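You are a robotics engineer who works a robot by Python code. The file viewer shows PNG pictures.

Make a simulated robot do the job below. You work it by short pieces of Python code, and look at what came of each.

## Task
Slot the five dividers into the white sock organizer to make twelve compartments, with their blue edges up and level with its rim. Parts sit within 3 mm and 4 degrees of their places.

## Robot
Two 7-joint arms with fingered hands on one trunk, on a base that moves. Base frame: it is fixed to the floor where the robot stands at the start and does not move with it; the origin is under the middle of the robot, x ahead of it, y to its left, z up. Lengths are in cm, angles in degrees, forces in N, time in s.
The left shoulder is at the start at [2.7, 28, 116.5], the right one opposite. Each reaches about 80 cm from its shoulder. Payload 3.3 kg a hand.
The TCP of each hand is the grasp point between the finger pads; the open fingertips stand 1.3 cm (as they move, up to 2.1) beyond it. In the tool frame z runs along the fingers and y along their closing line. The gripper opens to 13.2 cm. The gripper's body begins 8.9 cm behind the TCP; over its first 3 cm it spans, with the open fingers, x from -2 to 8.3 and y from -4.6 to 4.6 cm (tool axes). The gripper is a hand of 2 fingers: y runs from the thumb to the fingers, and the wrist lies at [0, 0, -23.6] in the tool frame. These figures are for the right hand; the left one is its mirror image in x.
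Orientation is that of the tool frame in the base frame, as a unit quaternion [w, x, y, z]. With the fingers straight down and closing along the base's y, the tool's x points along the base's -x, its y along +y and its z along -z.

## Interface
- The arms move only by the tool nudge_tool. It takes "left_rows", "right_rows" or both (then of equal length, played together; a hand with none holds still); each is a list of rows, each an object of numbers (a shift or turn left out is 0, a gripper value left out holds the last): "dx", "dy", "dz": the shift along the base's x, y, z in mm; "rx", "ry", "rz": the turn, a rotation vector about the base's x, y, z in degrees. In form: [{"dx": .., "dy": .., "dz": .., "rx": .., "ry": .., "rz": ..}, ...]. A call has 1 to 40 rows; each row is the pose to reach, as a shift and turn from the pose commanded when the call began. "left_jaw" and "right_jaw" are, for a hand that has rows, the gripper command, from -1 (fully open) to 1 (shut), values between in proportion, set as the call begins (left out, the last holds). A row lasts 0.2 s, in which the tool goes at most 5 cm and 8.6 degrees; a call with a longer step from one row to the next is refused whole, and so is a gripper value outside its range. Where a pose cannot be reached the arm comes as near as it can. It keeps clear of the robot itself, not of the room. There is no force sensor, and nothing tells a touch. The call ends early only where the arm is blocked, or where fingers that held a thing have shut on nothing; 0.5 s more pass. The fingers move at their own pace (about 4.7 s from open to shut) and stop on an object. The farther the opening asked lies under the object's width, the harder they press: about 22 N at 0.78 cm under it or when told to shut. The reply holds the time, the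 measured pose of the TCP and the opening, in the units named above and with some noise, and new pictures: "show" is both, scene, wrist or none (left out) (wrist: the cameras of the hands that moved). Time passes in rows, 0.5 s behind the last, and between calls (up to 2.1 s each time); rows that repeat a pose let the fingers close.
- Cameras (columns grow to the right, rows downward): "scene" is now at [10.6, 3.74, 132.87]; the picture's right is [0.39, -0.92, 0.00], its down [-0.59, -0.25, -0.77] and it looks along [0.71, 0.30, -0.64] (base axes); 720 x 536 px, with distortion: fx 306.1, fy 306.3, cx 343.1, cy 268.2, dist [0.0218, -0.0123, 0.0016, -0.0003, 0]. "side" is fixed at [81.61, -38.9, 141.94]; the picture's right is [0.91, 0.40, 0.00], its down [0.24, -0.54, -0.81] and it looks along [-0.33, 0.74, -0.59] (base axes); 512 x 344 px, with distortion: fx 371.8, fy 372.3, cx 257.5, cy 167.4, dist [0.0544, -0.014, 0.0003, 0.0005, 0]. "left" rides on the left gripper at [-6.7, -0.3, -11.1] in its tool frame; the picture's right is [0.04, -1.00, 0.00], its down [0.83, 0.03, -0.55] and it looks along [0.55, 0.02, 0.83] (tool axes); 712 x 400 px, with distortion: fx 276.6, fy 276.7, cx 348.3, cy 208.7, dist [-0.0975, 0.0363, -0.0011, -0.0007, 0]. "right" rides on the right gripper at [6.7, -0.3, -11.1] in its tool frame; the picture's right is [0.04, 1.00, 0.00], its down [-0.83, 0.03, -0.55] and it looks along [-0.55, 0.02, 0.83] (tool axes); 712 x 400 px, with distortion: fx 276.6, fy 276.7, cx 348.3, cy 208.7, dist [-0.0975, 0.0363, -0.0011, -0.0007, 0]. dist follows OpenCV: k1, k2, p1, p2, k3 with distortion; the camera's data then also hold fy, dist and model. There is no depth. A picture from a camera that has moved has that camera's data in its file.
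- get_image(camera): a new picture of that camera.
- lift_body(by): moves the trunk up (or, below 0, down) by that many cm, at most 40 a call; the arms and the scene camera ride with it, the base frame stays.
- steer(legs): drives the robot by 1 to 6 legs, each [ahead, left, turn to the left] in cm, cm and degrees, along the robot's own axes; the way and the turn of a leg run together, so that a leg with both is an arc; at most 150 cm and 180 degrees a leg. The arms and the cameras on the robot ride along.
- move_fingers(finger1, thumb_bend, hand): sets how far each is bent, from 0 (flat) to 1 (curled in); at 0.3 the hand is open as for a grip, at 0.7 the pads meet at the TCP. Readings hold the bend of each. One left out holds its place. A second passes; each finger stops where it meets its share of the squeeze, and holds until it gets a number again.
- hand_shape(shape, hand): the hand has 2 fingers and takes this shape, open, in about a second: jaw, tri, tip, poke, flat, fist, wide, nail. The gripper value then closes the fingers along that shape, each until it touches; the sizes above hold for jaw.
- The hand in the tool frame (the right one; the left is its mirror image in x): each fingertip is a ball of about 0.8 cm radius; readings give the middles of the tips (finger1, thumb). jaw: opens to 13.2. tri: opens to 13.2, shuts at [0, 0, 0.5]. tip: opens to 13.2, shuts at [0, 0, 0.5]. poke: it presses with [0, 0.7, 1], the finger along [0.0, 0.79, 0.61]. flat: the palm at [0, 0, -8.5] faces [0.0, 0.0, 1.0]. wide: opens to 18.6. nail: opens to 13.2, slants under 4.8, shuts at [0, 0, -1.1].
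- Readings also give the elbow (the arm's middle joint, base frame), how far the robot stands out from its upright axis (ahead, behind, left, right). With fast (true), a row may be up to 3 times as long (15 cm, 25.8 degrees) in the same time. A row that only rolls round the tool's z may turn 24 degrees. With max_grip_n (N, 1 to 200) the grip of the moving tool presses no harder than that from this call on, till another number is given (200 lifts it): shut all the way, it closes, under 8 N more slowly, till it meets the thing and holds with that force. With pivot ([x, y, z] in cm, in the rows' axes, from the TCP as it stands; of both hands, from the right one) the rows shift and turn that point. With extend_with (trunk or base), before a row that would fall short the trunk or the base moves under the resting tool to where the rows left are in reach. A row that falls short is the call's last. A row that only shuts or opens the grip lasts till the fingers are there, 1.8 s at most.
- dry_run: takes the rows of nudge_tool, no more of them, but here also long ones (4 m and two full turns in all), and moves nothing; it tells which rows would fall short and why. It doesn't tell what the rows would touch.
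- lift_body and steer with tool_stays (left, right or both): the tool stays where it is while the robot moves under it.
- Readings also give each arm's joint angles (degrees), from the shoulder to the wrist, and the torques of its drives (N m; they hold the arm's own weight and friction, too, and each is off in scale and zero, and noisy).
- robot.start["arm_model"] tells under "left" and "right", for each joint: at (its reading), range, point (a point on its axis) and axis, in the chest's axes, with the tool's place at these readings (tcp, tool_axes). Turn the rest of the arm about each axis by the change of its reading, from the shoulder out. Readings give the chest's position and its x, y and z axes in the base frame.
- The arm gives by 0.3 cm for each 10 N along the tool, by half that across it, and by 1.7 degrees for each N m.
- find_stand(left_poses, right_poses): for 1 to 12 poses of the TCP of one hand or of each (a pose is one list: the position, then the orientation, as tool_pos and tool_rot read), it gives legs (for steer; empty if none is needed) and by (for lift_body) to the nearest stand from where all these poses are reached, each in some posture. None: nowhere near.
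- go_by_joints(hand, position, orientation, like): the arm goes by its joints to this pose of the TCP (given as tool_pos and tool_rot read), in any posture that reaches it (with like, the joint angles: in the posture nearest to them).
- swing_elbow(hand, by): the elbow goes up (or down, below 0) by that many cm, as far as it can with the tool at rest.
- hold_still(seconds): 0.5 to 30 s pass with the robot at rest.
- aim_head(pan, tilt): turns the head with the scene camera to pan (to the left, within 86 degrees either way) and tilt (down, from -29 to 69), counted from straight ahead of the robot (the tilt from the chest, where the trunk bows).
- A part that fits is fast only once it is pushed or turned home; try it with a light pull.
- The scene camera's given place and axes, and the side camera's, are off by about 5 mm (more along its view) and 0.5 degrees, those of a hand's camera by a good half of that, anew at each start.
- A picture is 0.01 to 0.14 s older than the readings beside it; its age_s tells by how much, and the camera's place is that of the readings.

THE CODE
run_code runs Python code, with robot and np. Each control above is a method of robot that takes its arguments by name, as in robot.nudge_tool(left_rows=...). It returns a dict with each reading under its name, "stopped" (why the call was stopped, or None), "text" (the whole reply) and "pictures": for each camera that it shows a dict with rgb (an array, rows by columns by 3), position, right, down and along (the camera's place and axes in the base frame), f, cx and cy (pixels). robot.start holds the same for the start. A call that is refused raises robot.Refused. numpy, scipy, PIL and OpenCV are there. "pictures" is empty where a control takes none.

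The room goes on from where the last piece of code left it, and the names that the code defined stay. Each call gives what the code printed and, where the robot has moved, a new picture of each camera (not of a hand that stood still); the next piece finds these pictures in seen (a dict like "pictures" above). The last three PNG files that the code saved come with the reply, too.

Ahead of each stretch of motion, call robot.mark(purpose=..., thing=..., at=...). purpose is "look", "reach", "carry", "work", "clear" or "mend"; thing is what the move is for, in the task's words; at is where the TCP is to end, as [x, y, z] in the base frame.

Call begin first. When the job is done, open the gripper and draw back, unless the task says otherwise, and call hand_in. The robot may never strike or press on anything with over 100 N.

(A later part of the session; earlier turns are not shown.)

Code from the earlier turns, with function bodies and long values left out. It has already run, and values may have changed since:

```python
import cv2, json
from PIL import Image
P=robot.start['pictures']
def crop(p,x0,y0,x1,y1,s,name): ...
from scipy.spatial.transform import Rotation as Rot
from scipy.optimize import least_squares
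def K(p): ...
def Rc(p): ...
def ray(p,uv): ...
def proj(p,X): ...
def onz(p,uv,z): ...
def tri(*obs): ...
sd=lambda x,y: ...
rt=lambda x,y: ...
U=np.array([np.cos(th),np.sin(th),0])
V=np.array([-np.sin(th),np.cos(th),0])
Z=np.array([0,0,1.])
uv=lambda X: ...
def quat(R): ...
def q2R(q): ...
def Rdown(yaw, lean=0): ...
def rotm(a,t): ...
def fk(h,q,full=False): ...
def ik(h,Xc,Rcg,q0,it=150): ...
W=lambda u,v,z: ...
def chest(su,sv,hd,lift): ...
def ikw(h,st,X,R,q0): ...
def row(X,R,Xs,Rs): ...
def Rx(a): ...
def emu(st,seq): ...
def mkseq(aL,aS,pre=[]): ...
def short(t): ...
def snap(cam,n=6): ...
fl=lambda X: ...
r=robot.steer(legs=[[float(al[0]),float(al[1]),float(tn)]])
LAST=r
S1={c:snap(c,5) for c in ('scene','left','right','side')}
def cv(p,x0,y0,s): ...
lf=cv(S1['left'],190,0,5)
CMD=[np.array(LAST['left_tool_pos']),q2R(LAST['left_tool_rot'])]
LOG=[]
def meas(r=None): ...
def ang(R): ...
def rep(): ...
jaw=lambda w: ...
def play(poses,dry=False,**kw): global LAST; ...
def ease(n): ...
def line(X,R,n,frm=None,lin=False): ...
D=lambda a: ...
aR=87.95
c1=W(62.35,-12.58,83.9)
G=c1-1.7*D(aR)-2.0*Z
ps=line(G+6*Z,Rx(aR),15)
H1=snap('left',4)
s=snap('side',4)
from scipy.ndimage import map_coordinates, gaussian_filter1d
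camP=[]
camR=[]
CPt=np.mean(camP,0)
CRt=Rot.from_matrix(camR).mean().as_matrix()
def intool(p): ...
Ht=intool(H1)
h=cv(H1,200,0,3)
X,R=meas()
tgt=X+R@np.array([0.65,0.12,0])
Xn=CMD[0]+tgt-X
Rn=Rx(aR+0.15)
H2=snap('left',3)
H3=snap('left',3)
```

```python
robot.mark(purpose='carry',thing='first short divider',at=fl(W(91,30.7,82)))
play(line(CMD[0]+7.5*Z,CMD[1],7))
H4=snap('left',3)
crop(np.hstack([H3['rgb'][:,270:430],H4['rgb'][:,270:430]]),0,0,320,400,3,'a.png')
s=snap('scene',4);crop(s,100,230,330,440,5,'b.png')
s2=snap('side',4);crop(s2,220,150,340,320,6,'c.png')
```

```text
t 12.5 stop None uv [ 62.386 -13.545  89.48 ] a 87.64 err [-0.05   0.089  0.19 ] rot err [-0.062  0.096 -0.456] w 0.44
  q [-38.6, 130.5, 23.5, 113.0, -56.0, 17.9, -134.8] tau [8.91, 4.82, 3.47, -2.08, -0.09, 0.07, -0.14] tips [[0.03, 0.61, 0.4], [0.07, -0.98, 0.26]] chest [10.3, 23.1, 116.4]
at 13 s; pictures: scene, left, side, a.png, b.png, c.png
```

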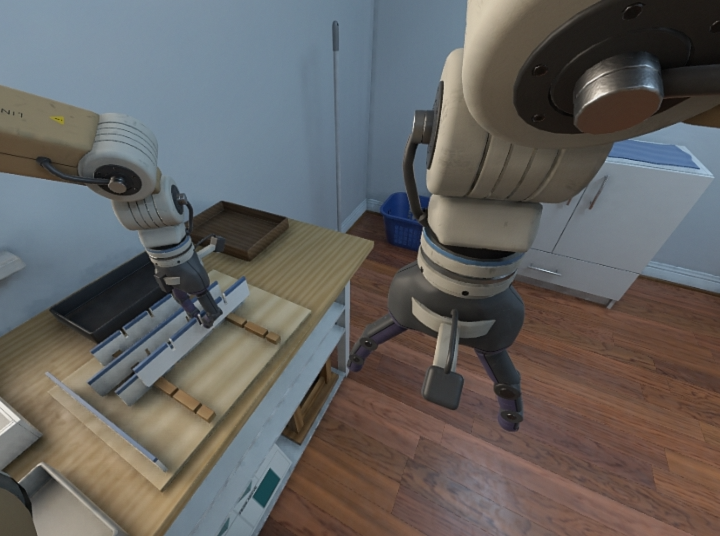

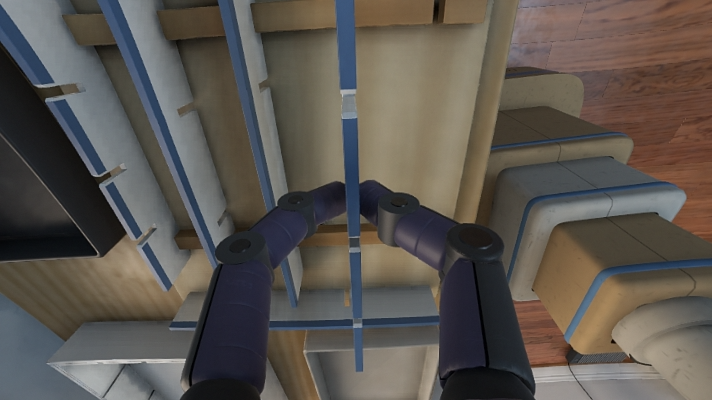

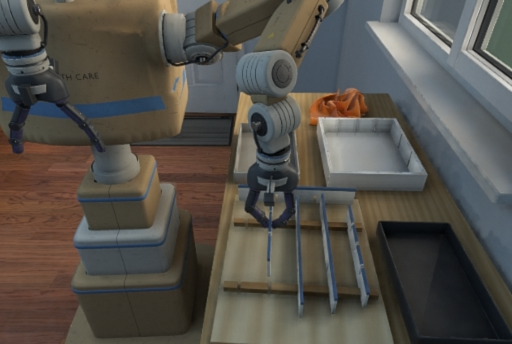

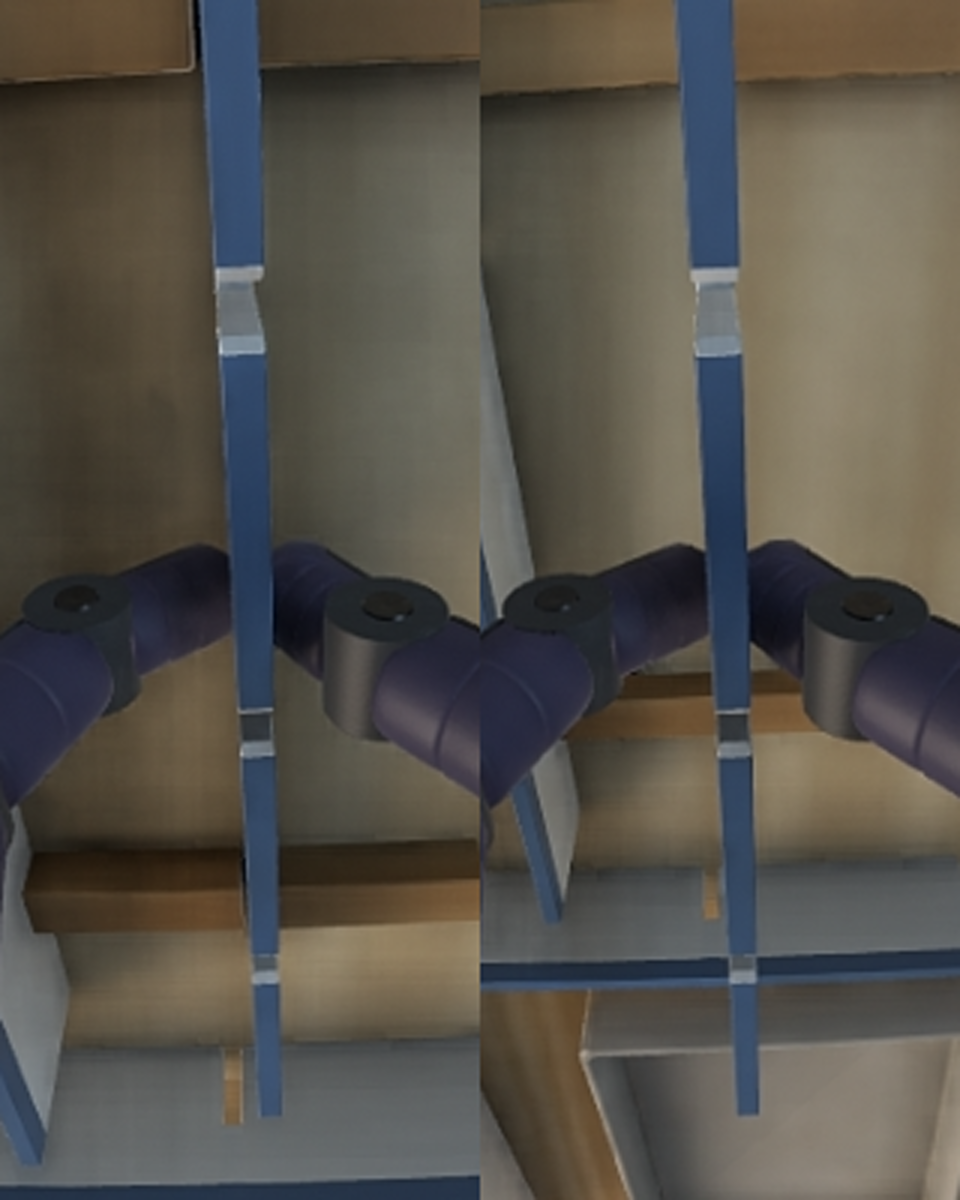

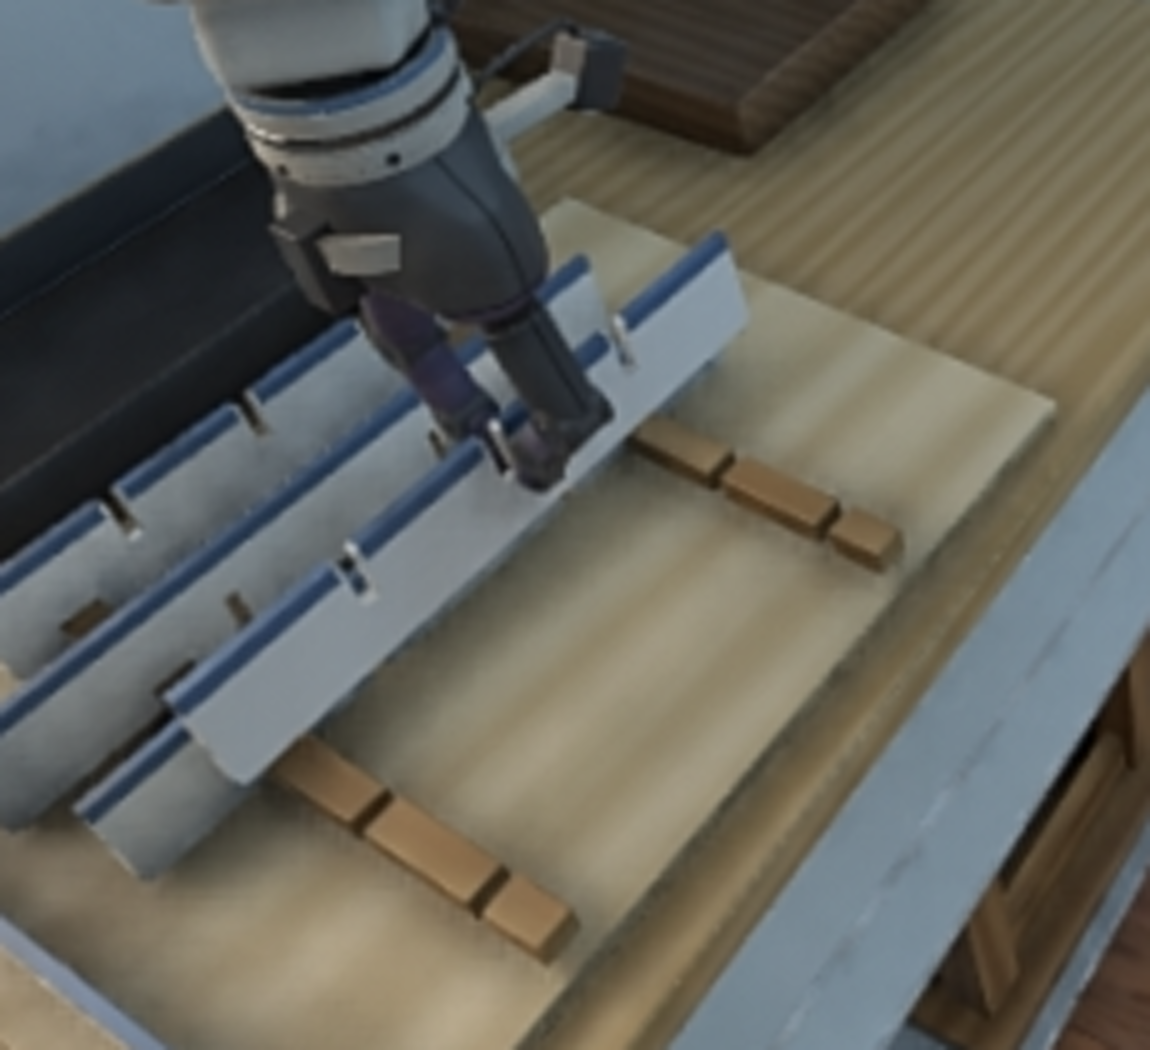

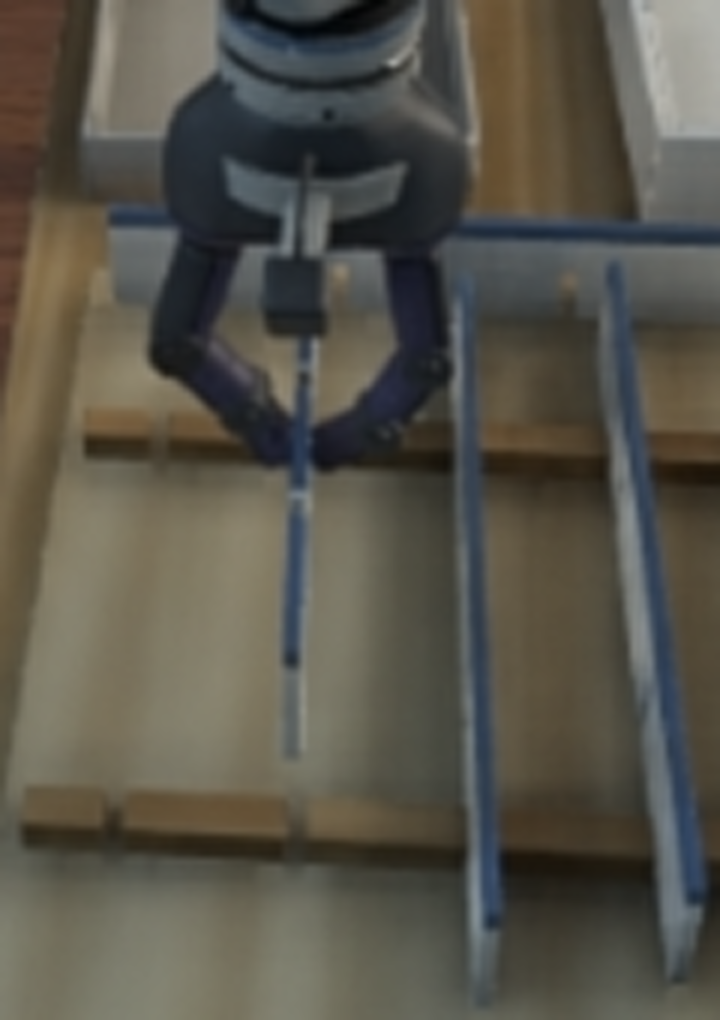

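```python
VIEWS=[]
def look(n=4):
    p=snap('left',n);p['tcp']=meas();p['cmd']=(CMD[0].copy(),CMD[1].copy());p['q']=LAST['left_joint angles'];VIEWS.append(p);return p
ps=line(W(84,17,91),Rx(150),12)
ps2=line(W(91.2,30.8,88.6),Rx(180),7,frm=ps[-1])
print(play(ps+ps2+line(W(91.2,30.8,82),Rx(180),3,frm=ps2[-1]),dry=True))
play(ps)
B1=look()
play(ps2)
B2=look()
crop(B1,0,0,712,400,2,'a.png');crop(B2,0,0,712,400,2,'b.png')
```

```text
every row is in reach
left fingertips at the last pose, as now bent (base frame): [[72.2, 63.8, 81.7], [72.8, 62.4, 81.8]]
t 15.3 stop None uv [83.797 17.173 91.1  ] a 150.03 err [-0.203  0.173  0.1  ] rot err [-0.204 -0.155  0.033] w 0.44
  q [38.8, 133.5, -75.9, 105.8, -52.2, 24.3, -137.8] tau [-1.43, 8.52, 3.4, -2.07, -0.05, -0.14, -0.07] tips [[0.03, 0.61, 0.4], [0.07, -0.98, 0.26]] chest [10.34, 23.41, 116.31]
t 17.1 stop None uv [90.981 30.902 88.79 ] a 179.75 err [-0.219  0.102  0.19 ] rot err [-0.045 -0.225 -0.252] w 0.44
  q [47.2, 128.8, -101.7, 75.0, -46.7, 36.8, -135.4] tau [-4.17, 8.7, 2.5, -3.18, 0.01, -0.14, -0.07] tips [[0.03, 0.61, 0.4], [0.07, -0.98, 0.26]] chest [10.38, 23.46, 116.38]
at 17 s; pictures: scene, left, side, a.png, b.png
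```

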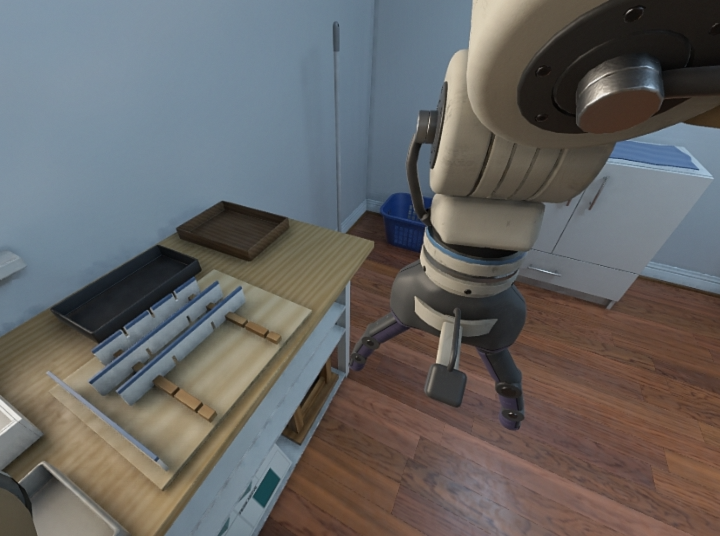

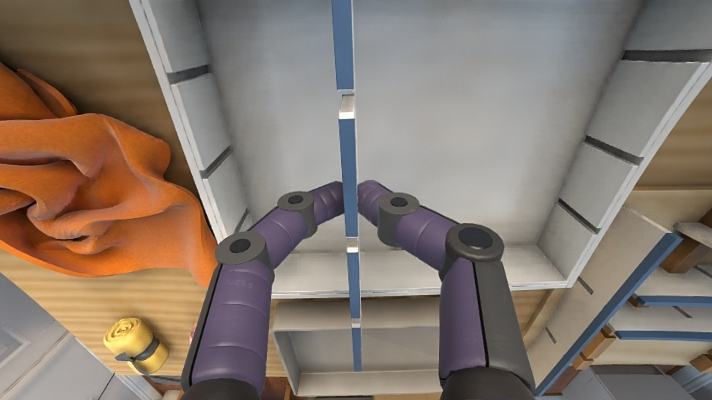

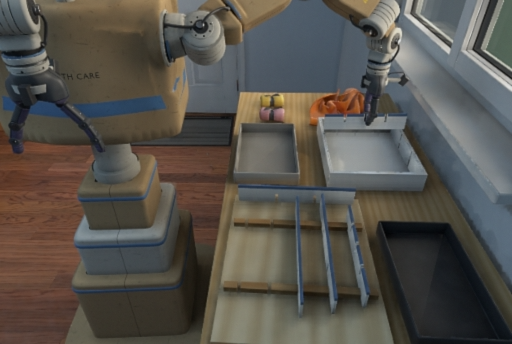

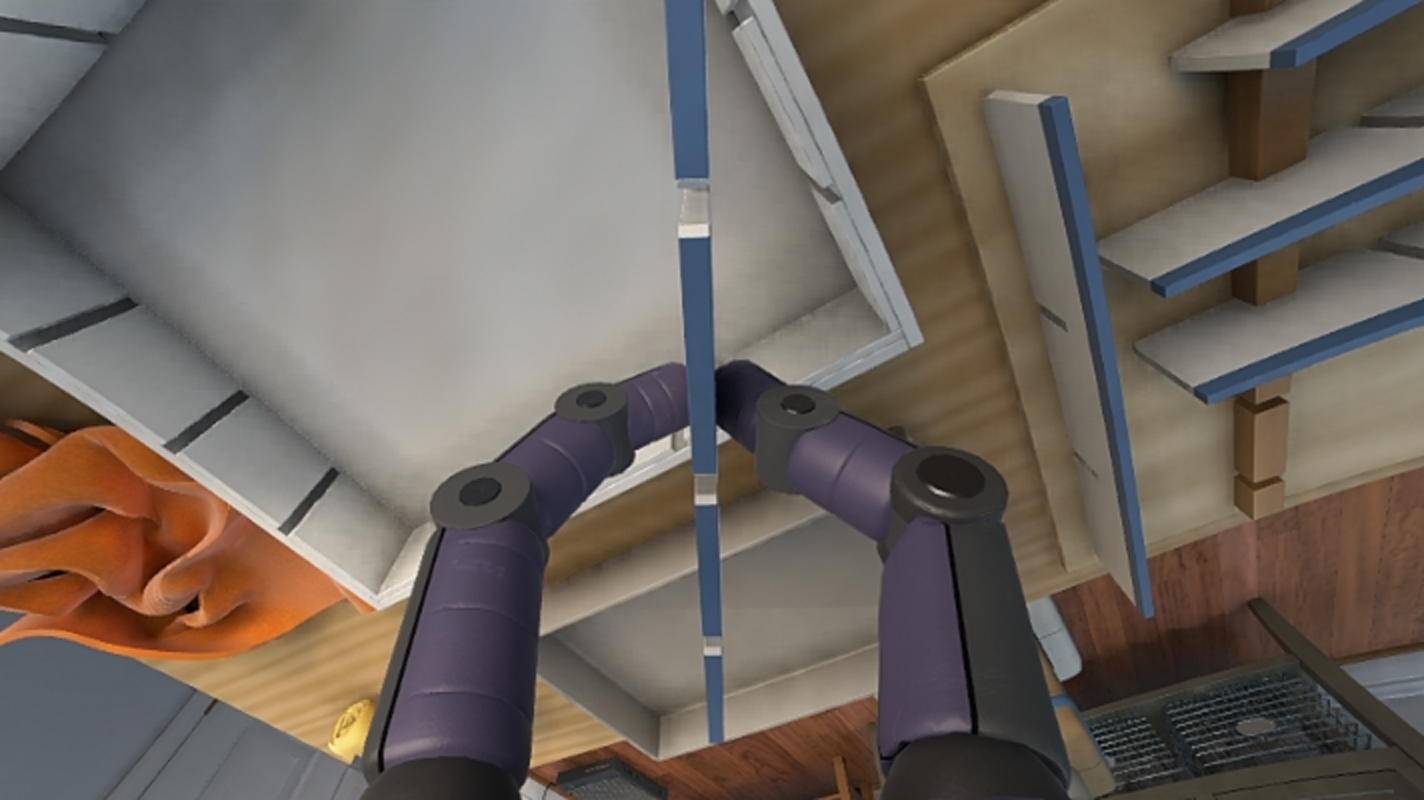

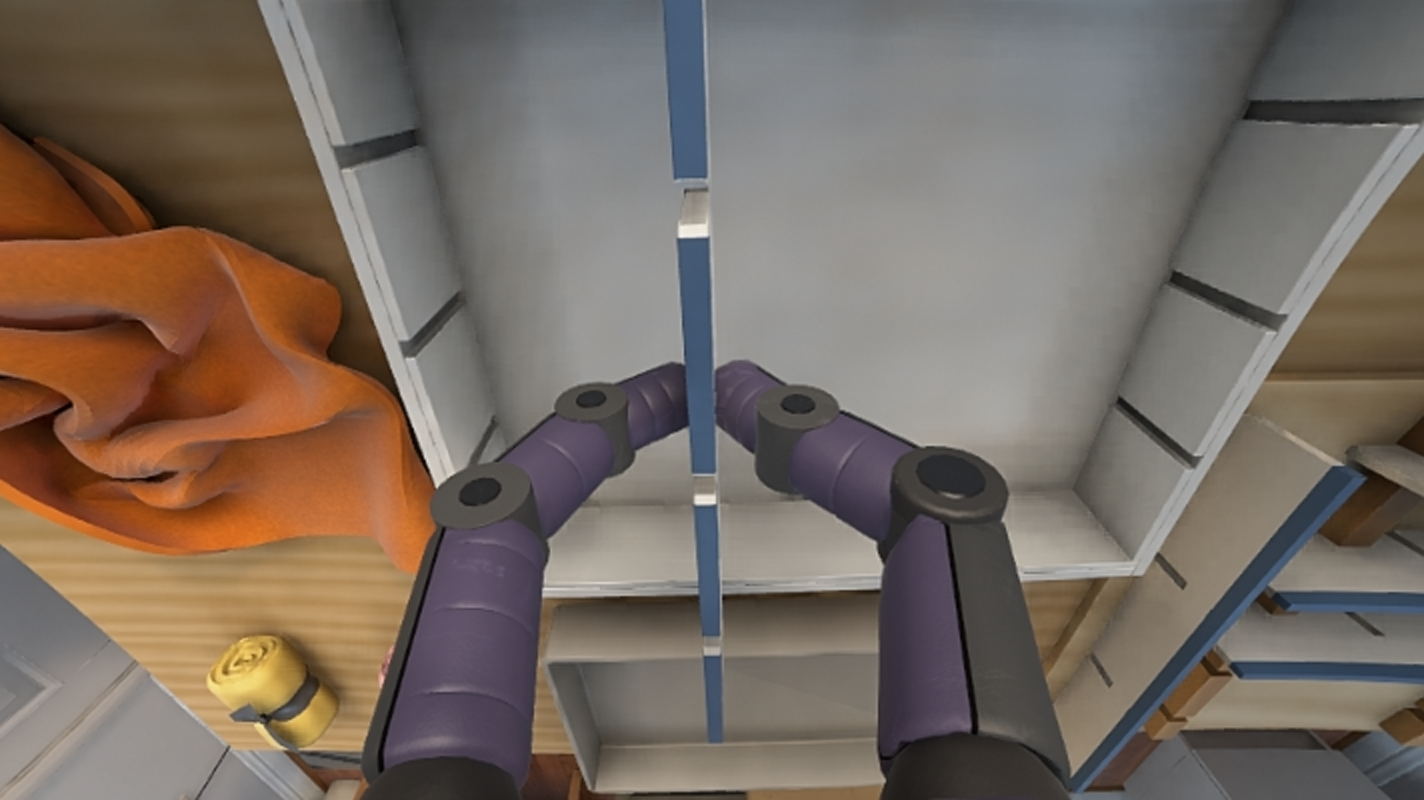

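```python
def enh(p,x0,y0,x1,y1,s,name=None,lo=None,hi=None):
    im=p['f32'][y0:y1,x0:x1];g=im.mean(2)
    lo=np.percentile(g,1) if lo is None else lo;hi=np.percentile(g,99.7) if hi is None else hi
    c=cv2.resize(np.ascontiguousarray((im-lo)/(hi-lo)*255),None,fx=s,fy=s,interpolation=cv2.INTER_CUBIC)
    c=np.clip(c,0,255).astype(np.uint8)
    if name:Image.fromarray(c).save(name)
    return c
enh(B1,325,0,475,185,7,'a.png');enh(B2,120,0,260,190,7,'b.png');enh(B2,500,30,712,300,5,'c.png')
```

```text
at 17 s; pictures: a.png, b.png, c.png
```

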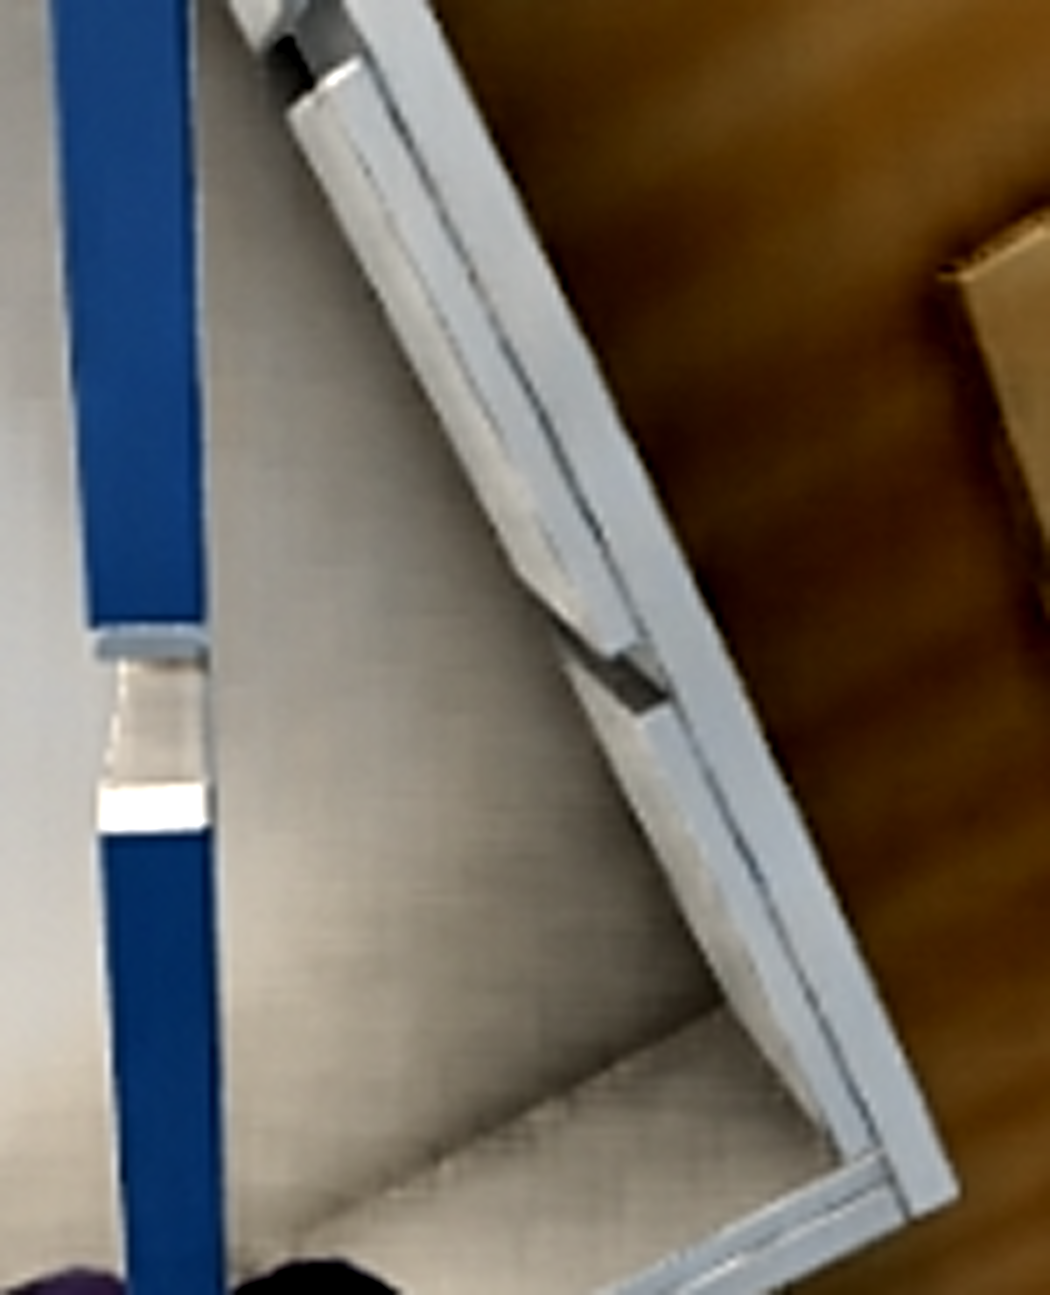

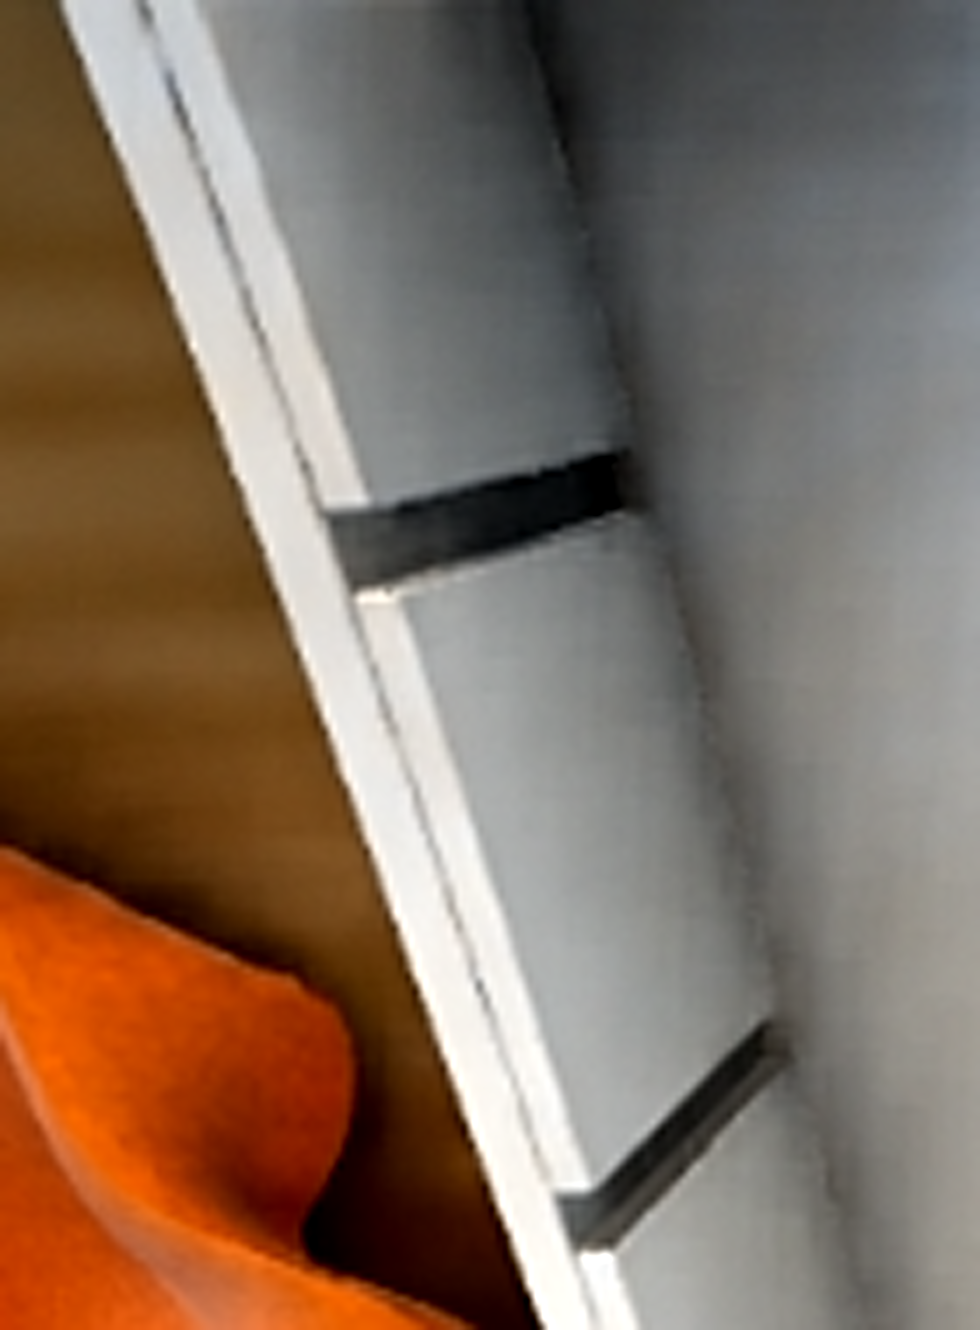

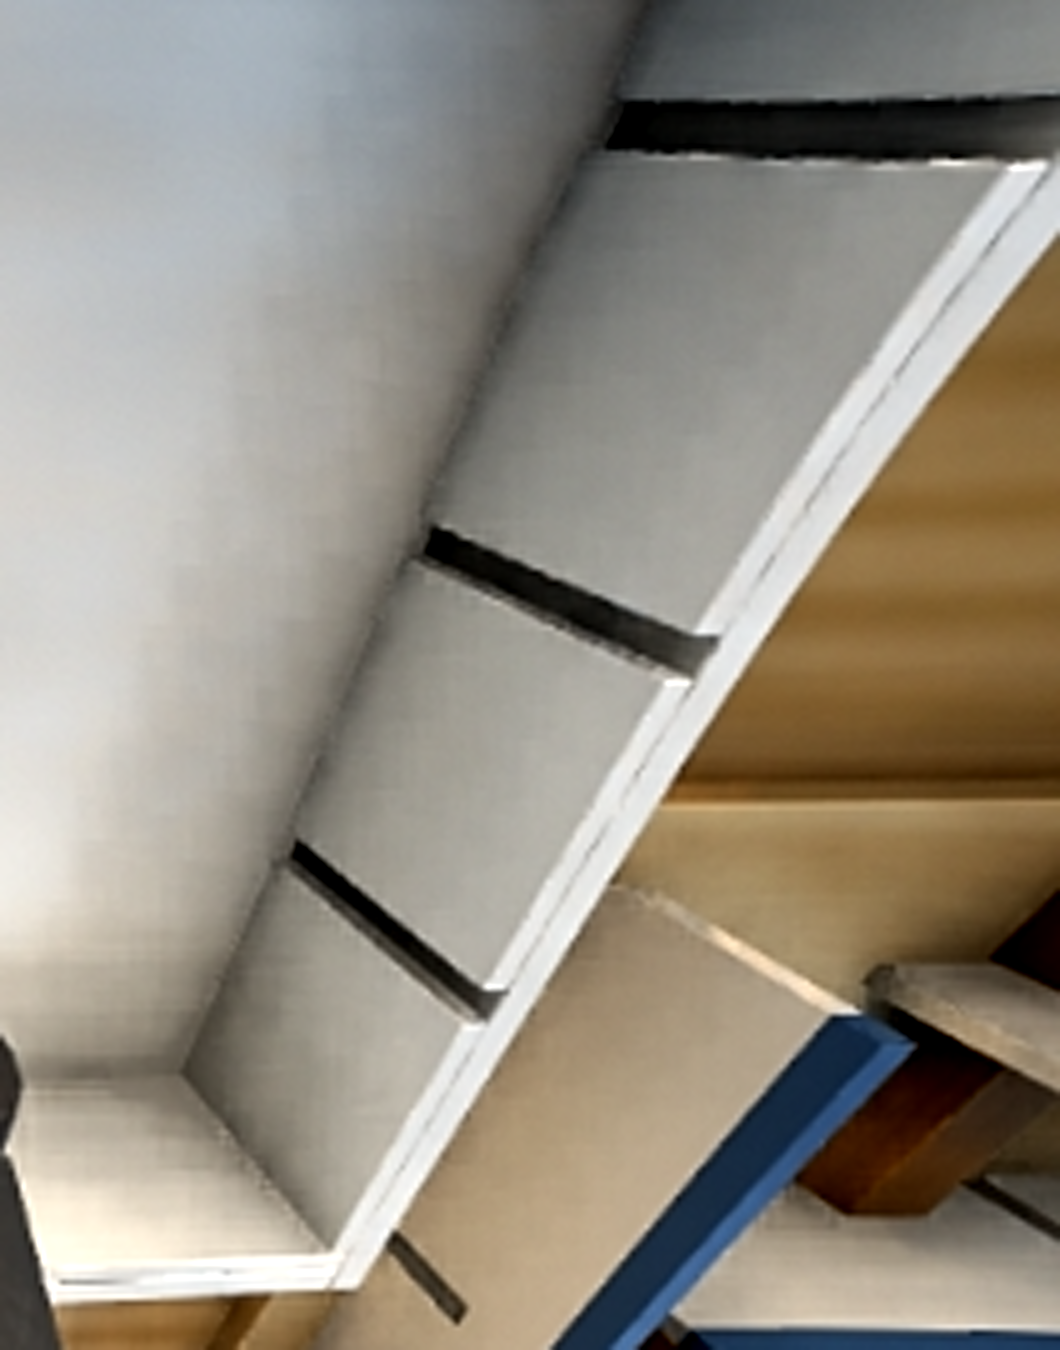

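```python
UV=np.array([U,V,Z])
def projc(c,p):
    x=c[:,0]/c[:,2];y=c[:,1]/c[:,2];k1,k2,p1,p2,_=p['dist'];r2=x*x+y*y;f=1+k1*r2+k2*r2*r2
    return np.c_[p['f']*(x*f+2*p1*x*y+p2*(r2+2*x*x))+p['cx'],p['fy']*(y*f+p1*(r2+2*y*y)+2*p2*x*y)+p['cy']]
rv=lambda a:Rot.from_rotvec(np.radians(a)).as_matrix()
MASK=np.zeros((400,712),np.uint8)
cv2.fillPoly(MASK,[np.array([(178,400),(190,340),(212,245),(228,228),(252,227),(275,203),(280,190),(305,187),(335,178),(378,177),(395,189),(418,193),(425,205),(460,221),(490,222),(507,240),(506,270),(540,400),(436,400),(436,280),(400,252),(378,248),(374,230),(358,217),(343,217),(320,228),(316,238),(300,246),(277,272),(268,400)])],1)
MASKD=MASK.copy();cv2.fillPoly(MASKD,[np.array([(327,0),(359,0),(366,385),(348,385)])],1)
def seg(a,b,n,out,ch,name,w=1.):
    a=np.array(a,float);b=np.array(b,float);s=np.linspace(0,1,n)[:,None]
    return dict(P=a+(b-a)*s,T=np.tile((b-a)/np.linalg.norm(b-a),(n,1)),O=np.tile(np.array(out,float),(n,1)),ch=ch,name=name,w=w)
# box frame: origin at rim centre; 'out' points to the darker side
def boxedges(g,cam):
    a,b,t,d,w,su,sv=g;E=[]
    for s in (-1,1):
        if s*cam[0]<a:E.append(seg((s*a,-b+.6,0),(s*a,b-.6,0),60,(s,0,0),2,f'ou{s}'))
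        if s*cam[1]<b:E.append(seg((-a+.6,s*b,0),(a-.6,s*b,0),60,(0,s,0),2,f'ov{s}'))
        y=s*(b-t-d)
        if s*(y-cam[1])>4:
            for k in (-1,0,1):
                e=np.sign(cam[0]-k*su)
                E.append(seg((k*su+e*w/2,y,-.5),(k*su+e*w/2,y,-4),12,(-e,0,0),1,f'sv{s}{k}n'))
                if abs(cam[0]-k*su)<0.35*s*(y-cam[1]):E.append(seg((k*su-e*w/2,y,-.5),(k*su-e*w/2,y,-4),12,(e,0,0),1,f'sv{s}{k}f'))
        for k in (-1,0,1):
            if s*cam[1]<b-3:E.append(seg((k*su-.08,s*(b-t),0),(k*su+.08,s*(b-t),0),2,(0,-s,0),1,f'bk{s}{k}'))
        x=s*(a-t-d)
        if s*(x-cam[0])>4:
            for k in (-1,1):
                e=np.sign(cam[1]-k*sv)
                if s>0 or abs(cam[1]-k*sv)>4:E.append(seg((x,k*sv+e*w/2,-.5),(x,k*sv+e*w/2,-4),12,(0,-e,0),1,f'su{s}{k}n'))
    return E
def findedge(p,px,nrm,ch,rng):
    ts=np.arange(-rng-2,rng+2.01,.1);tg_=np.c_[-nrm[:,1],nrm[:,0]]
    key=('ch',ch if np.isscalar(ch) else tuple(ch))
    if key not in p:
        from scipy.ndimage import spline_filter
        p[key]=spline_filter(p['f32'][...,ch] if np.isscalar(ch) else p['f32']@np.array(ch),order=3,mode='mirror')
    pr=0
    for o in (-1,0,1):
        Q=px[:,None,:]+ts[None,:,None]*nrm[:,None,:]+o*tg_[:,None,:]
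        pr=pr+map_coordinates(p[key],[Q[...,1],Q[...,0]],order=3,prefilter=False,mode='mirror')/3
    gr=-gaussian_filter1d(pr,4,axis=1,order=1)*10
    gr[:,:20]=-1e3;gr[:,-20:]=-1e3
    i=gr.argmax(1);ok=(i>20)&(i<len(ts)-21);ar=np.arange(len(i))
    a_,b_,c_=gr[ar,i-1],gr[ar,i],gr[ar,np.minimum(i+1,len(ts)-1)]
    return ts[i]+.1*np.where(ok,.5*(a_-c_)/(a_-2*b_+c_-1e-9),0),np.where(ok,b_,0)
def observe(p,E,toc,rng,mask,thr=8):
    obs=[];hh,ww=p['f32'].shape[:2]
    mk=cv2.dilate(mask,np.ones((5,5),np.uint8)) if mask is not None else np.zeros((hh,ww),np.uint8)
    for e in E:
        c=toc(e['P']);px=projc(c,p);tt=projc(toc(e['P']+.01*e['T']),p)-px;tt/=np.linalg.norm(tt,axis=1)[:,None]
        n=np.c_[-tt[:,1],tt[:,0]];oo=projc(toc(e['P']+.01*e['O']),p)-px;n*=np.sign((n*oo).sum(1))[:,None]
        ok=(c[:,2]>1)&(np.hypot(c[:,0],c[:,1])<1.7*c[:,2])&(px[:,0]>3)&(px[:,0]<ww-4)&(px[:,1]>3)&(px[:,1]<hh-4)
        ii=np.where(ok)[0];ii=ii[mk[px[ii,1].round().astype(int),px[ii,0].round().astype(int)]==0]
        if len(ii)==0:obs.append(None);continue
        t,s=findedge(p,px[ii],n[ii],e['ch'],rng);k=s>thr
        obs.append((ii[k],(px[ii]+t[:,None]*n[ii])[k],n[ii][k]) if k.any() else None)
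    return obs
def resid(p,E,toc,obs,split=False):
    out={e['name']:((projc(toc(e['P'][o[0]]),p)-o[1])*o[2]).sum(1)*e['w'] for e,o in zip(E,obs) if o is not None}
    return out if split else np.concatenate(list(out.values()))
def toolpose(p):
    # mean of the TCP reading and the camera's reading
    Rt=Rc(p).T@CRt;Xt=p['position']-Rt@CPt
    return (Xt+p['tcp'][0])/2,Rot.from_matrix([Rt,p['tcp'][1]]).mean().as_matrix()
def tool2cam(he): return lambda Q:(Q-CPt-he[:3])@(CRt@rv(he[3:]).T).T
def box2tool(p,bp,dp):
    X,R=toolpose(p);X=X+R@dp[:3];R=R@rv(dp[3:]);Rb=UV.T@rv([0,0,bp[3]]);cb=W(*bp[:3])
    return R.T@Rb,R.T@(cb-X)
def mk(p,bp,dp,he):
    M,t=box2tool(p,bp,dp);f=tool2cam(he);return lambda Q:f(Q@M.T+t)
def fitall(views,g0,bp0,he0,rngs=(6,3,1.5,1.5),verbose=True):
    x=np.r_[g0,bp0,he0,np.zeros(6*len(views))]
    cams=[uv(p['position'])-bp0[:3] for p in views]
    for rng in rngs:
        O=[observe(p,boxedges(x[:7],c),mk(p,x[7:11],x[17+6*i:23+6*i],x[11:17]),rng,p.get('mask',MASKD)) for i,(p,c) in enumerate(zip(views,cams))]
        def F(x):
            r=[resid(p,boxedges(x[:7],c),mk(p,x[7:11],x[17+6*i:23+6*i],x[11:17]),O[i])/.4 for i,(p,c) in enumerate(zip(views,cams))]
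            r=np.concatenate(r);r=np.sign(r)*np.sqrt(np.log1p(r*r)) if rng<4 else np.sign(r)*np.sqrt(2*(np.sqrt(1+r*r)-1))
            return np.r_[r,(x[:7]-G0)/[.3,.3,.05,.02,.05,.1,.1],x[11:17]/[.2,.2,.25,.25,.25,.25],x[17:]/np.tile([.03]*3+[.08]*3,len(views))]
        s=least_squares(F,x);x=s.x
    sd=np.sqrt(np.diag(np.linalg.inv(s.jac.T@s.jac)))
    print('g',x[:7],'+-',sd[:7]);print('box',x[7:11],'+-',sd[7:11]);print('he',x[11:17],'+-',sd[11:17]);print(x[17:].reshape(-1,6))
    if verbose:
        for i,(p,c) in enumerate(zip(views,cams)):
            print(i,{k:(len(v),round(float(np.median(v)),2),round(float(v.std()),2)) for k,v in resid(p,boxedges(x[:7],c),mk(p,x[7:11],x[17+6*i:23+6*i],x[11:17]),O[i],True).items()})
    return x
a_=cv(B1,325,0,7);b_=cv(B2,120,0,7);c_=cv(B2,500,30,5)
for k,o in {'NR':[a_(960,1195),c_(358,1288)],'slot':[a_(658,675),c_(498,1005)]}.items():print(k,uv(tri(*o)[0]))
for o in [(B1,(188,304.5)),b_(340,555),b_(567,1220),c_(706,660)]:print(uv(onz(*o,83.8)))
G0=np.array([12.3,15.0,.4,.3,.6,5.9,4.8])
```

```text
NR [77.79  11.309 84.102]
slot [84.232 11.819 84.08 ]
[77.959 41.669 83.8  ]
[96.054 40.652 83.8  ]
[90.22  40.697 83.8  ]
[89.865 11.428 83.8  ]
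at 17 s; pictures: none, as the robot has not moved
```

```python
x=fitall([B1,B2],G0,np.array([90.2,26.2,84.05,-0.5]),np.zeros(6))
def overlay(p,lines,x0,y0,x1,y1,s,name=None):
    c=enh(p,x0,y0,x1,y1,s)
    for px,col in lines:
        q=((px-[x0,y0]+.5)*s-.5)
        for a,b in zip(q[:-1],q[1:]):
            if np.abs(a).max()<5000 and np.abs(b).max()<5000:cv2.line(c,tuple((a*16).astype(int).tolist()),tuple((b*16).astype(int).tolist()),col,1,cv2.LINE_AA,4)
    if name:Image.fromarray(c).save(name)
    return c
def poly(pts,n=20):
    pts=np.array(pts,float);return np.vstack([a+(b-a)*np.linspace(0,1,n)[:,None] for a,b in zip(pts[:-1],pts[1:])])
def boxlines(g):
    a,b,t,d,w,su,sv=g;L=[]
    for m,z in ((0,0),(t,0),(t+d,0),(t+d,-5)):
        A,B=a-m,b-m;L.append(poly([(A,B,z),(A,-B,z),(-A,-B,z),(-A,B,z),(A,B,z)]))
    for s in (-1,1):
        for e in (-1,1):
            for k in (-1,0,1):L.append(poly([(k*su+e*w/2,s*(b-t),0),(k*su+e*w/2,s*(b-t-d),0),(k*su+e*w/2,s*(b-t-d),-5)],5))
            for k in (-1,1):L.append(poly([(s*(a-t),k*sv+e*w/2,0),(s*(a-t-d),k*sv+e*w/2,0),(s*(a-t-d),k*sv+e*w/2,-5)],5))
    return L
for i,(p,n) in enumerate(((B1,'a.png'),(B2,'b.png'))):
    f=mk(p,x[7:11],x[17+6*i:23+6*i],x[11:17])
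    overlay(p,[(projc(f(l),p),(255,0,0)) for l in boxlines(x[:7])],*((0,0,500,320) if i==0 else (120,0,712,320)),3,n)
```

```text
g [12.284 15.014  0.566  0.324  0.559  5.799  4.822] +- [0.062 0.074 0.01  0.017 0.006 0.029 0.037]
box [90.134 26.187 84.054 -0.532] +- [0.147 0.125 0.265 0.21 ]
he [ 0.042  0.047 -0.     0.039  0.026  0.037] +- [0.173 0.138 0.25  0.068 0.064 0.203]
[[-0.002  0.002 -0.018 -0.031  0.018  0.043]
 [ 0.002 -0.001  0.017  0.036 -0.017 -0.04 ]]
0 {'ou-1': (15, 0.0, 0.06), 'ov-1': (29, -0.01, 0.1), 'ov1': (45, -0.02, 0.05), 'sv1-1n': (12, 0.17, 0.07), 'sv1-1f': (12, -0.22, 0.18), 'sv10n': (12, 0.05, 0.14), 'sv10f': (12, -0.13, 0.13), 'sv11n': (12, 0.25, 0.09), 'sv11f': (12, 0.27, 0.68), 'bk1-1': (2, -0.18, 0.01), 'bk10': (2, -0.06, 0.05), 'bk11': (2, -0.2, 0.06), 'su11n': (7, -0.05, 0.15)}
1 {'ou-1': (34, -0.01, 0.14), 'ov-1': (42, 0.02, 0.06), 'sv-1-1n': (12, -0.13, 0.04), 'sv-10n': (12, 0.07, 0.07), 'sv-11n': (12, 0.14, 0.15), 'sv-11f': (12, -0.0, 0.21), 'bk-1-1': (2, -0.01, 0.0), 'bk-10': (2, 0.2, 0.31), 'ov1': (36, -0.01, 0.12), 'sv1-1n': (7, -0.6, 0.13), 'sv10n': (12, -0.03, 0.1), 'sv11n': (12, -0.04, 0.15), 'sv11f': (12, -0.62, 0.4), 'bk10': (2, 0.09, 0.03), 'bk11': (2, 0.03, 0.05)}
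at 17 s; pictures: a.png, b.png
```

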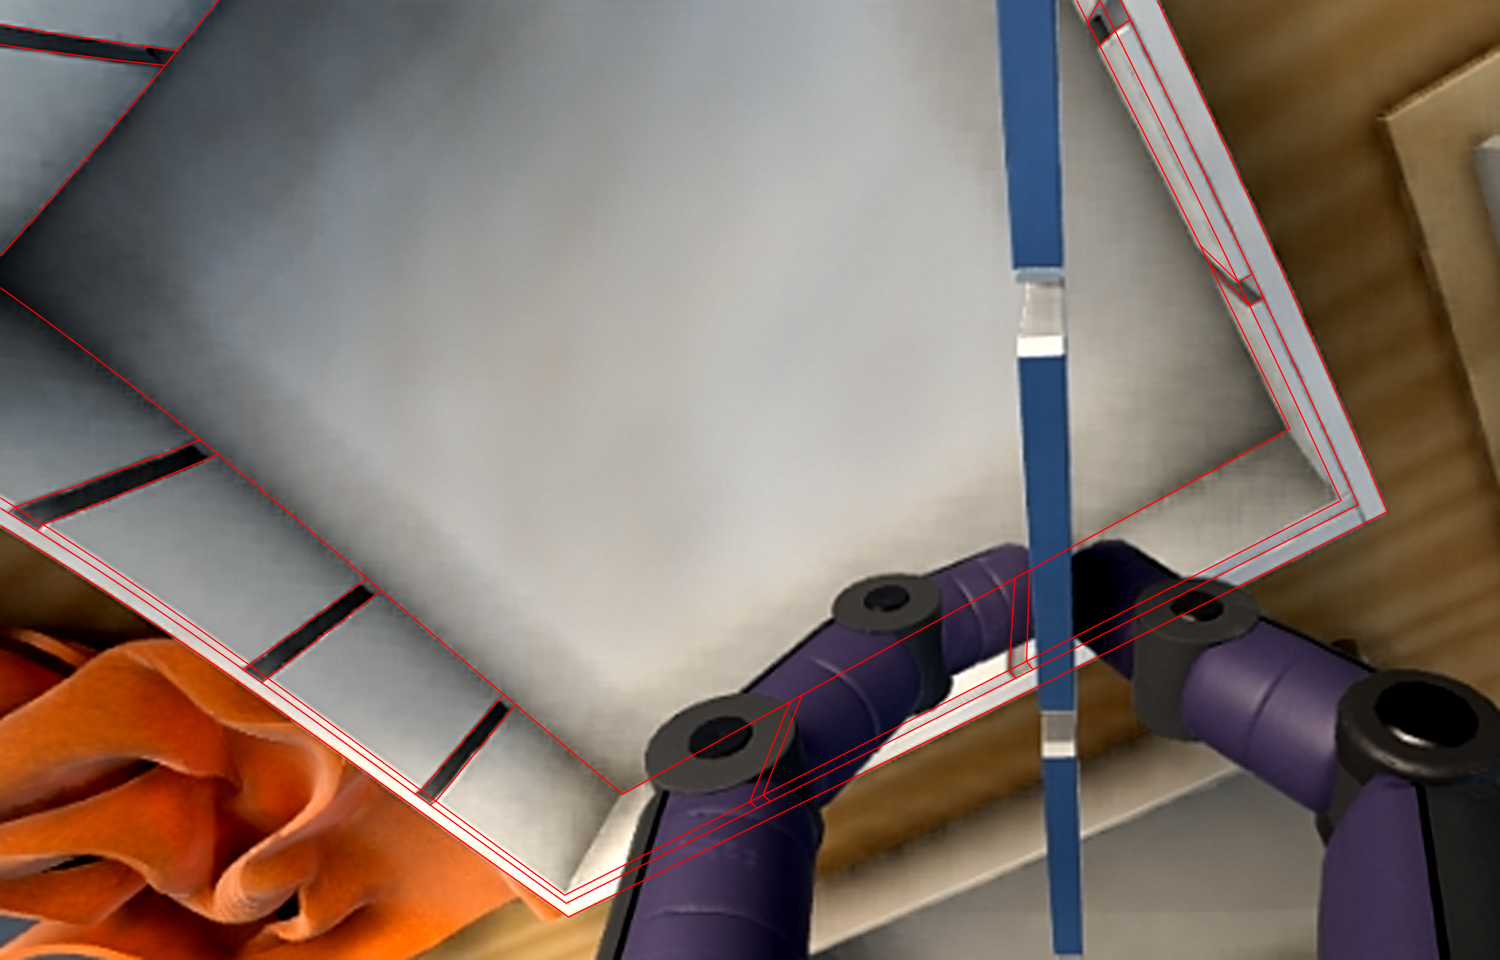

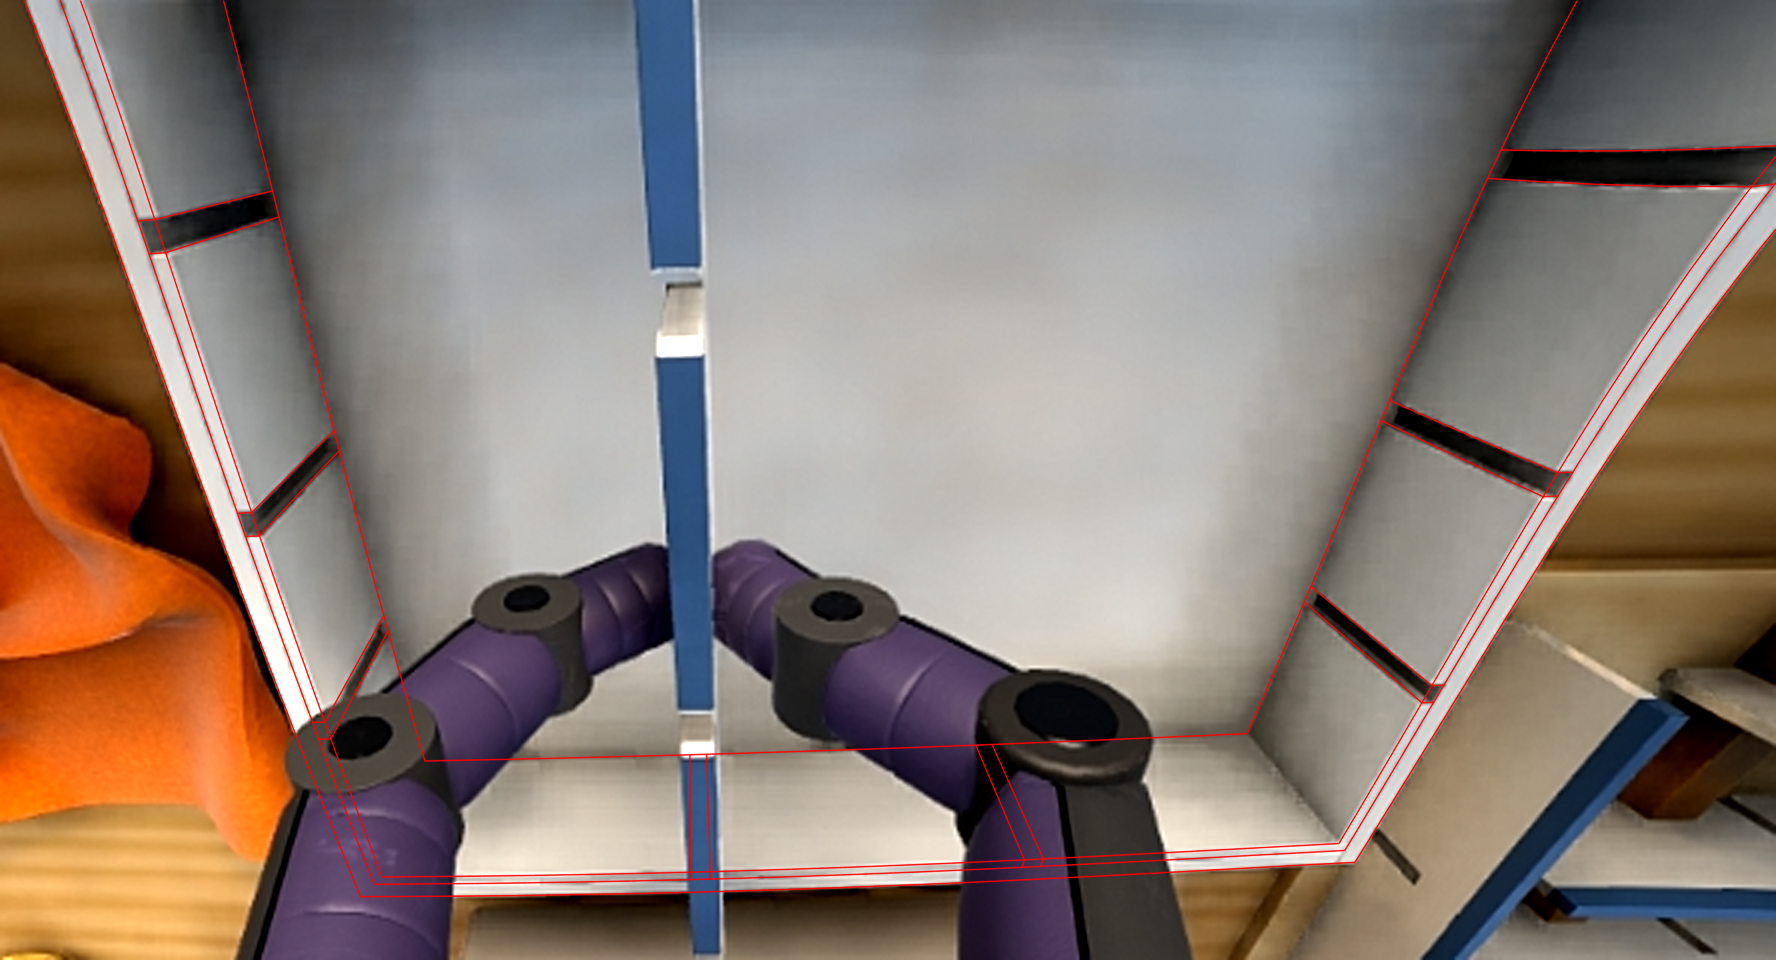

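```python
XB=x.copy()
f=mk(B1,x[7:11],x[17:23],x[11:17])
c1_=overlay(B1,[(projc(f(l),B1),(255,0,0)) for l in boxlines(x[:7])],315,200,360,240,16)
c2_=enh(B1,315,200,360,240,16)
Image.fromarray(np.hstack([c1_,c2_])).save('a.png')
enh(B1,480,0,712,250,5,'b.png')
Image.fromarray(np.hstack([enh(p,332,80,364,125,12) for p in (H2,H3,H4,B2)])).save('c.png')
```

```text
at 17 s; pictures: a.png, b.png, c.png
```

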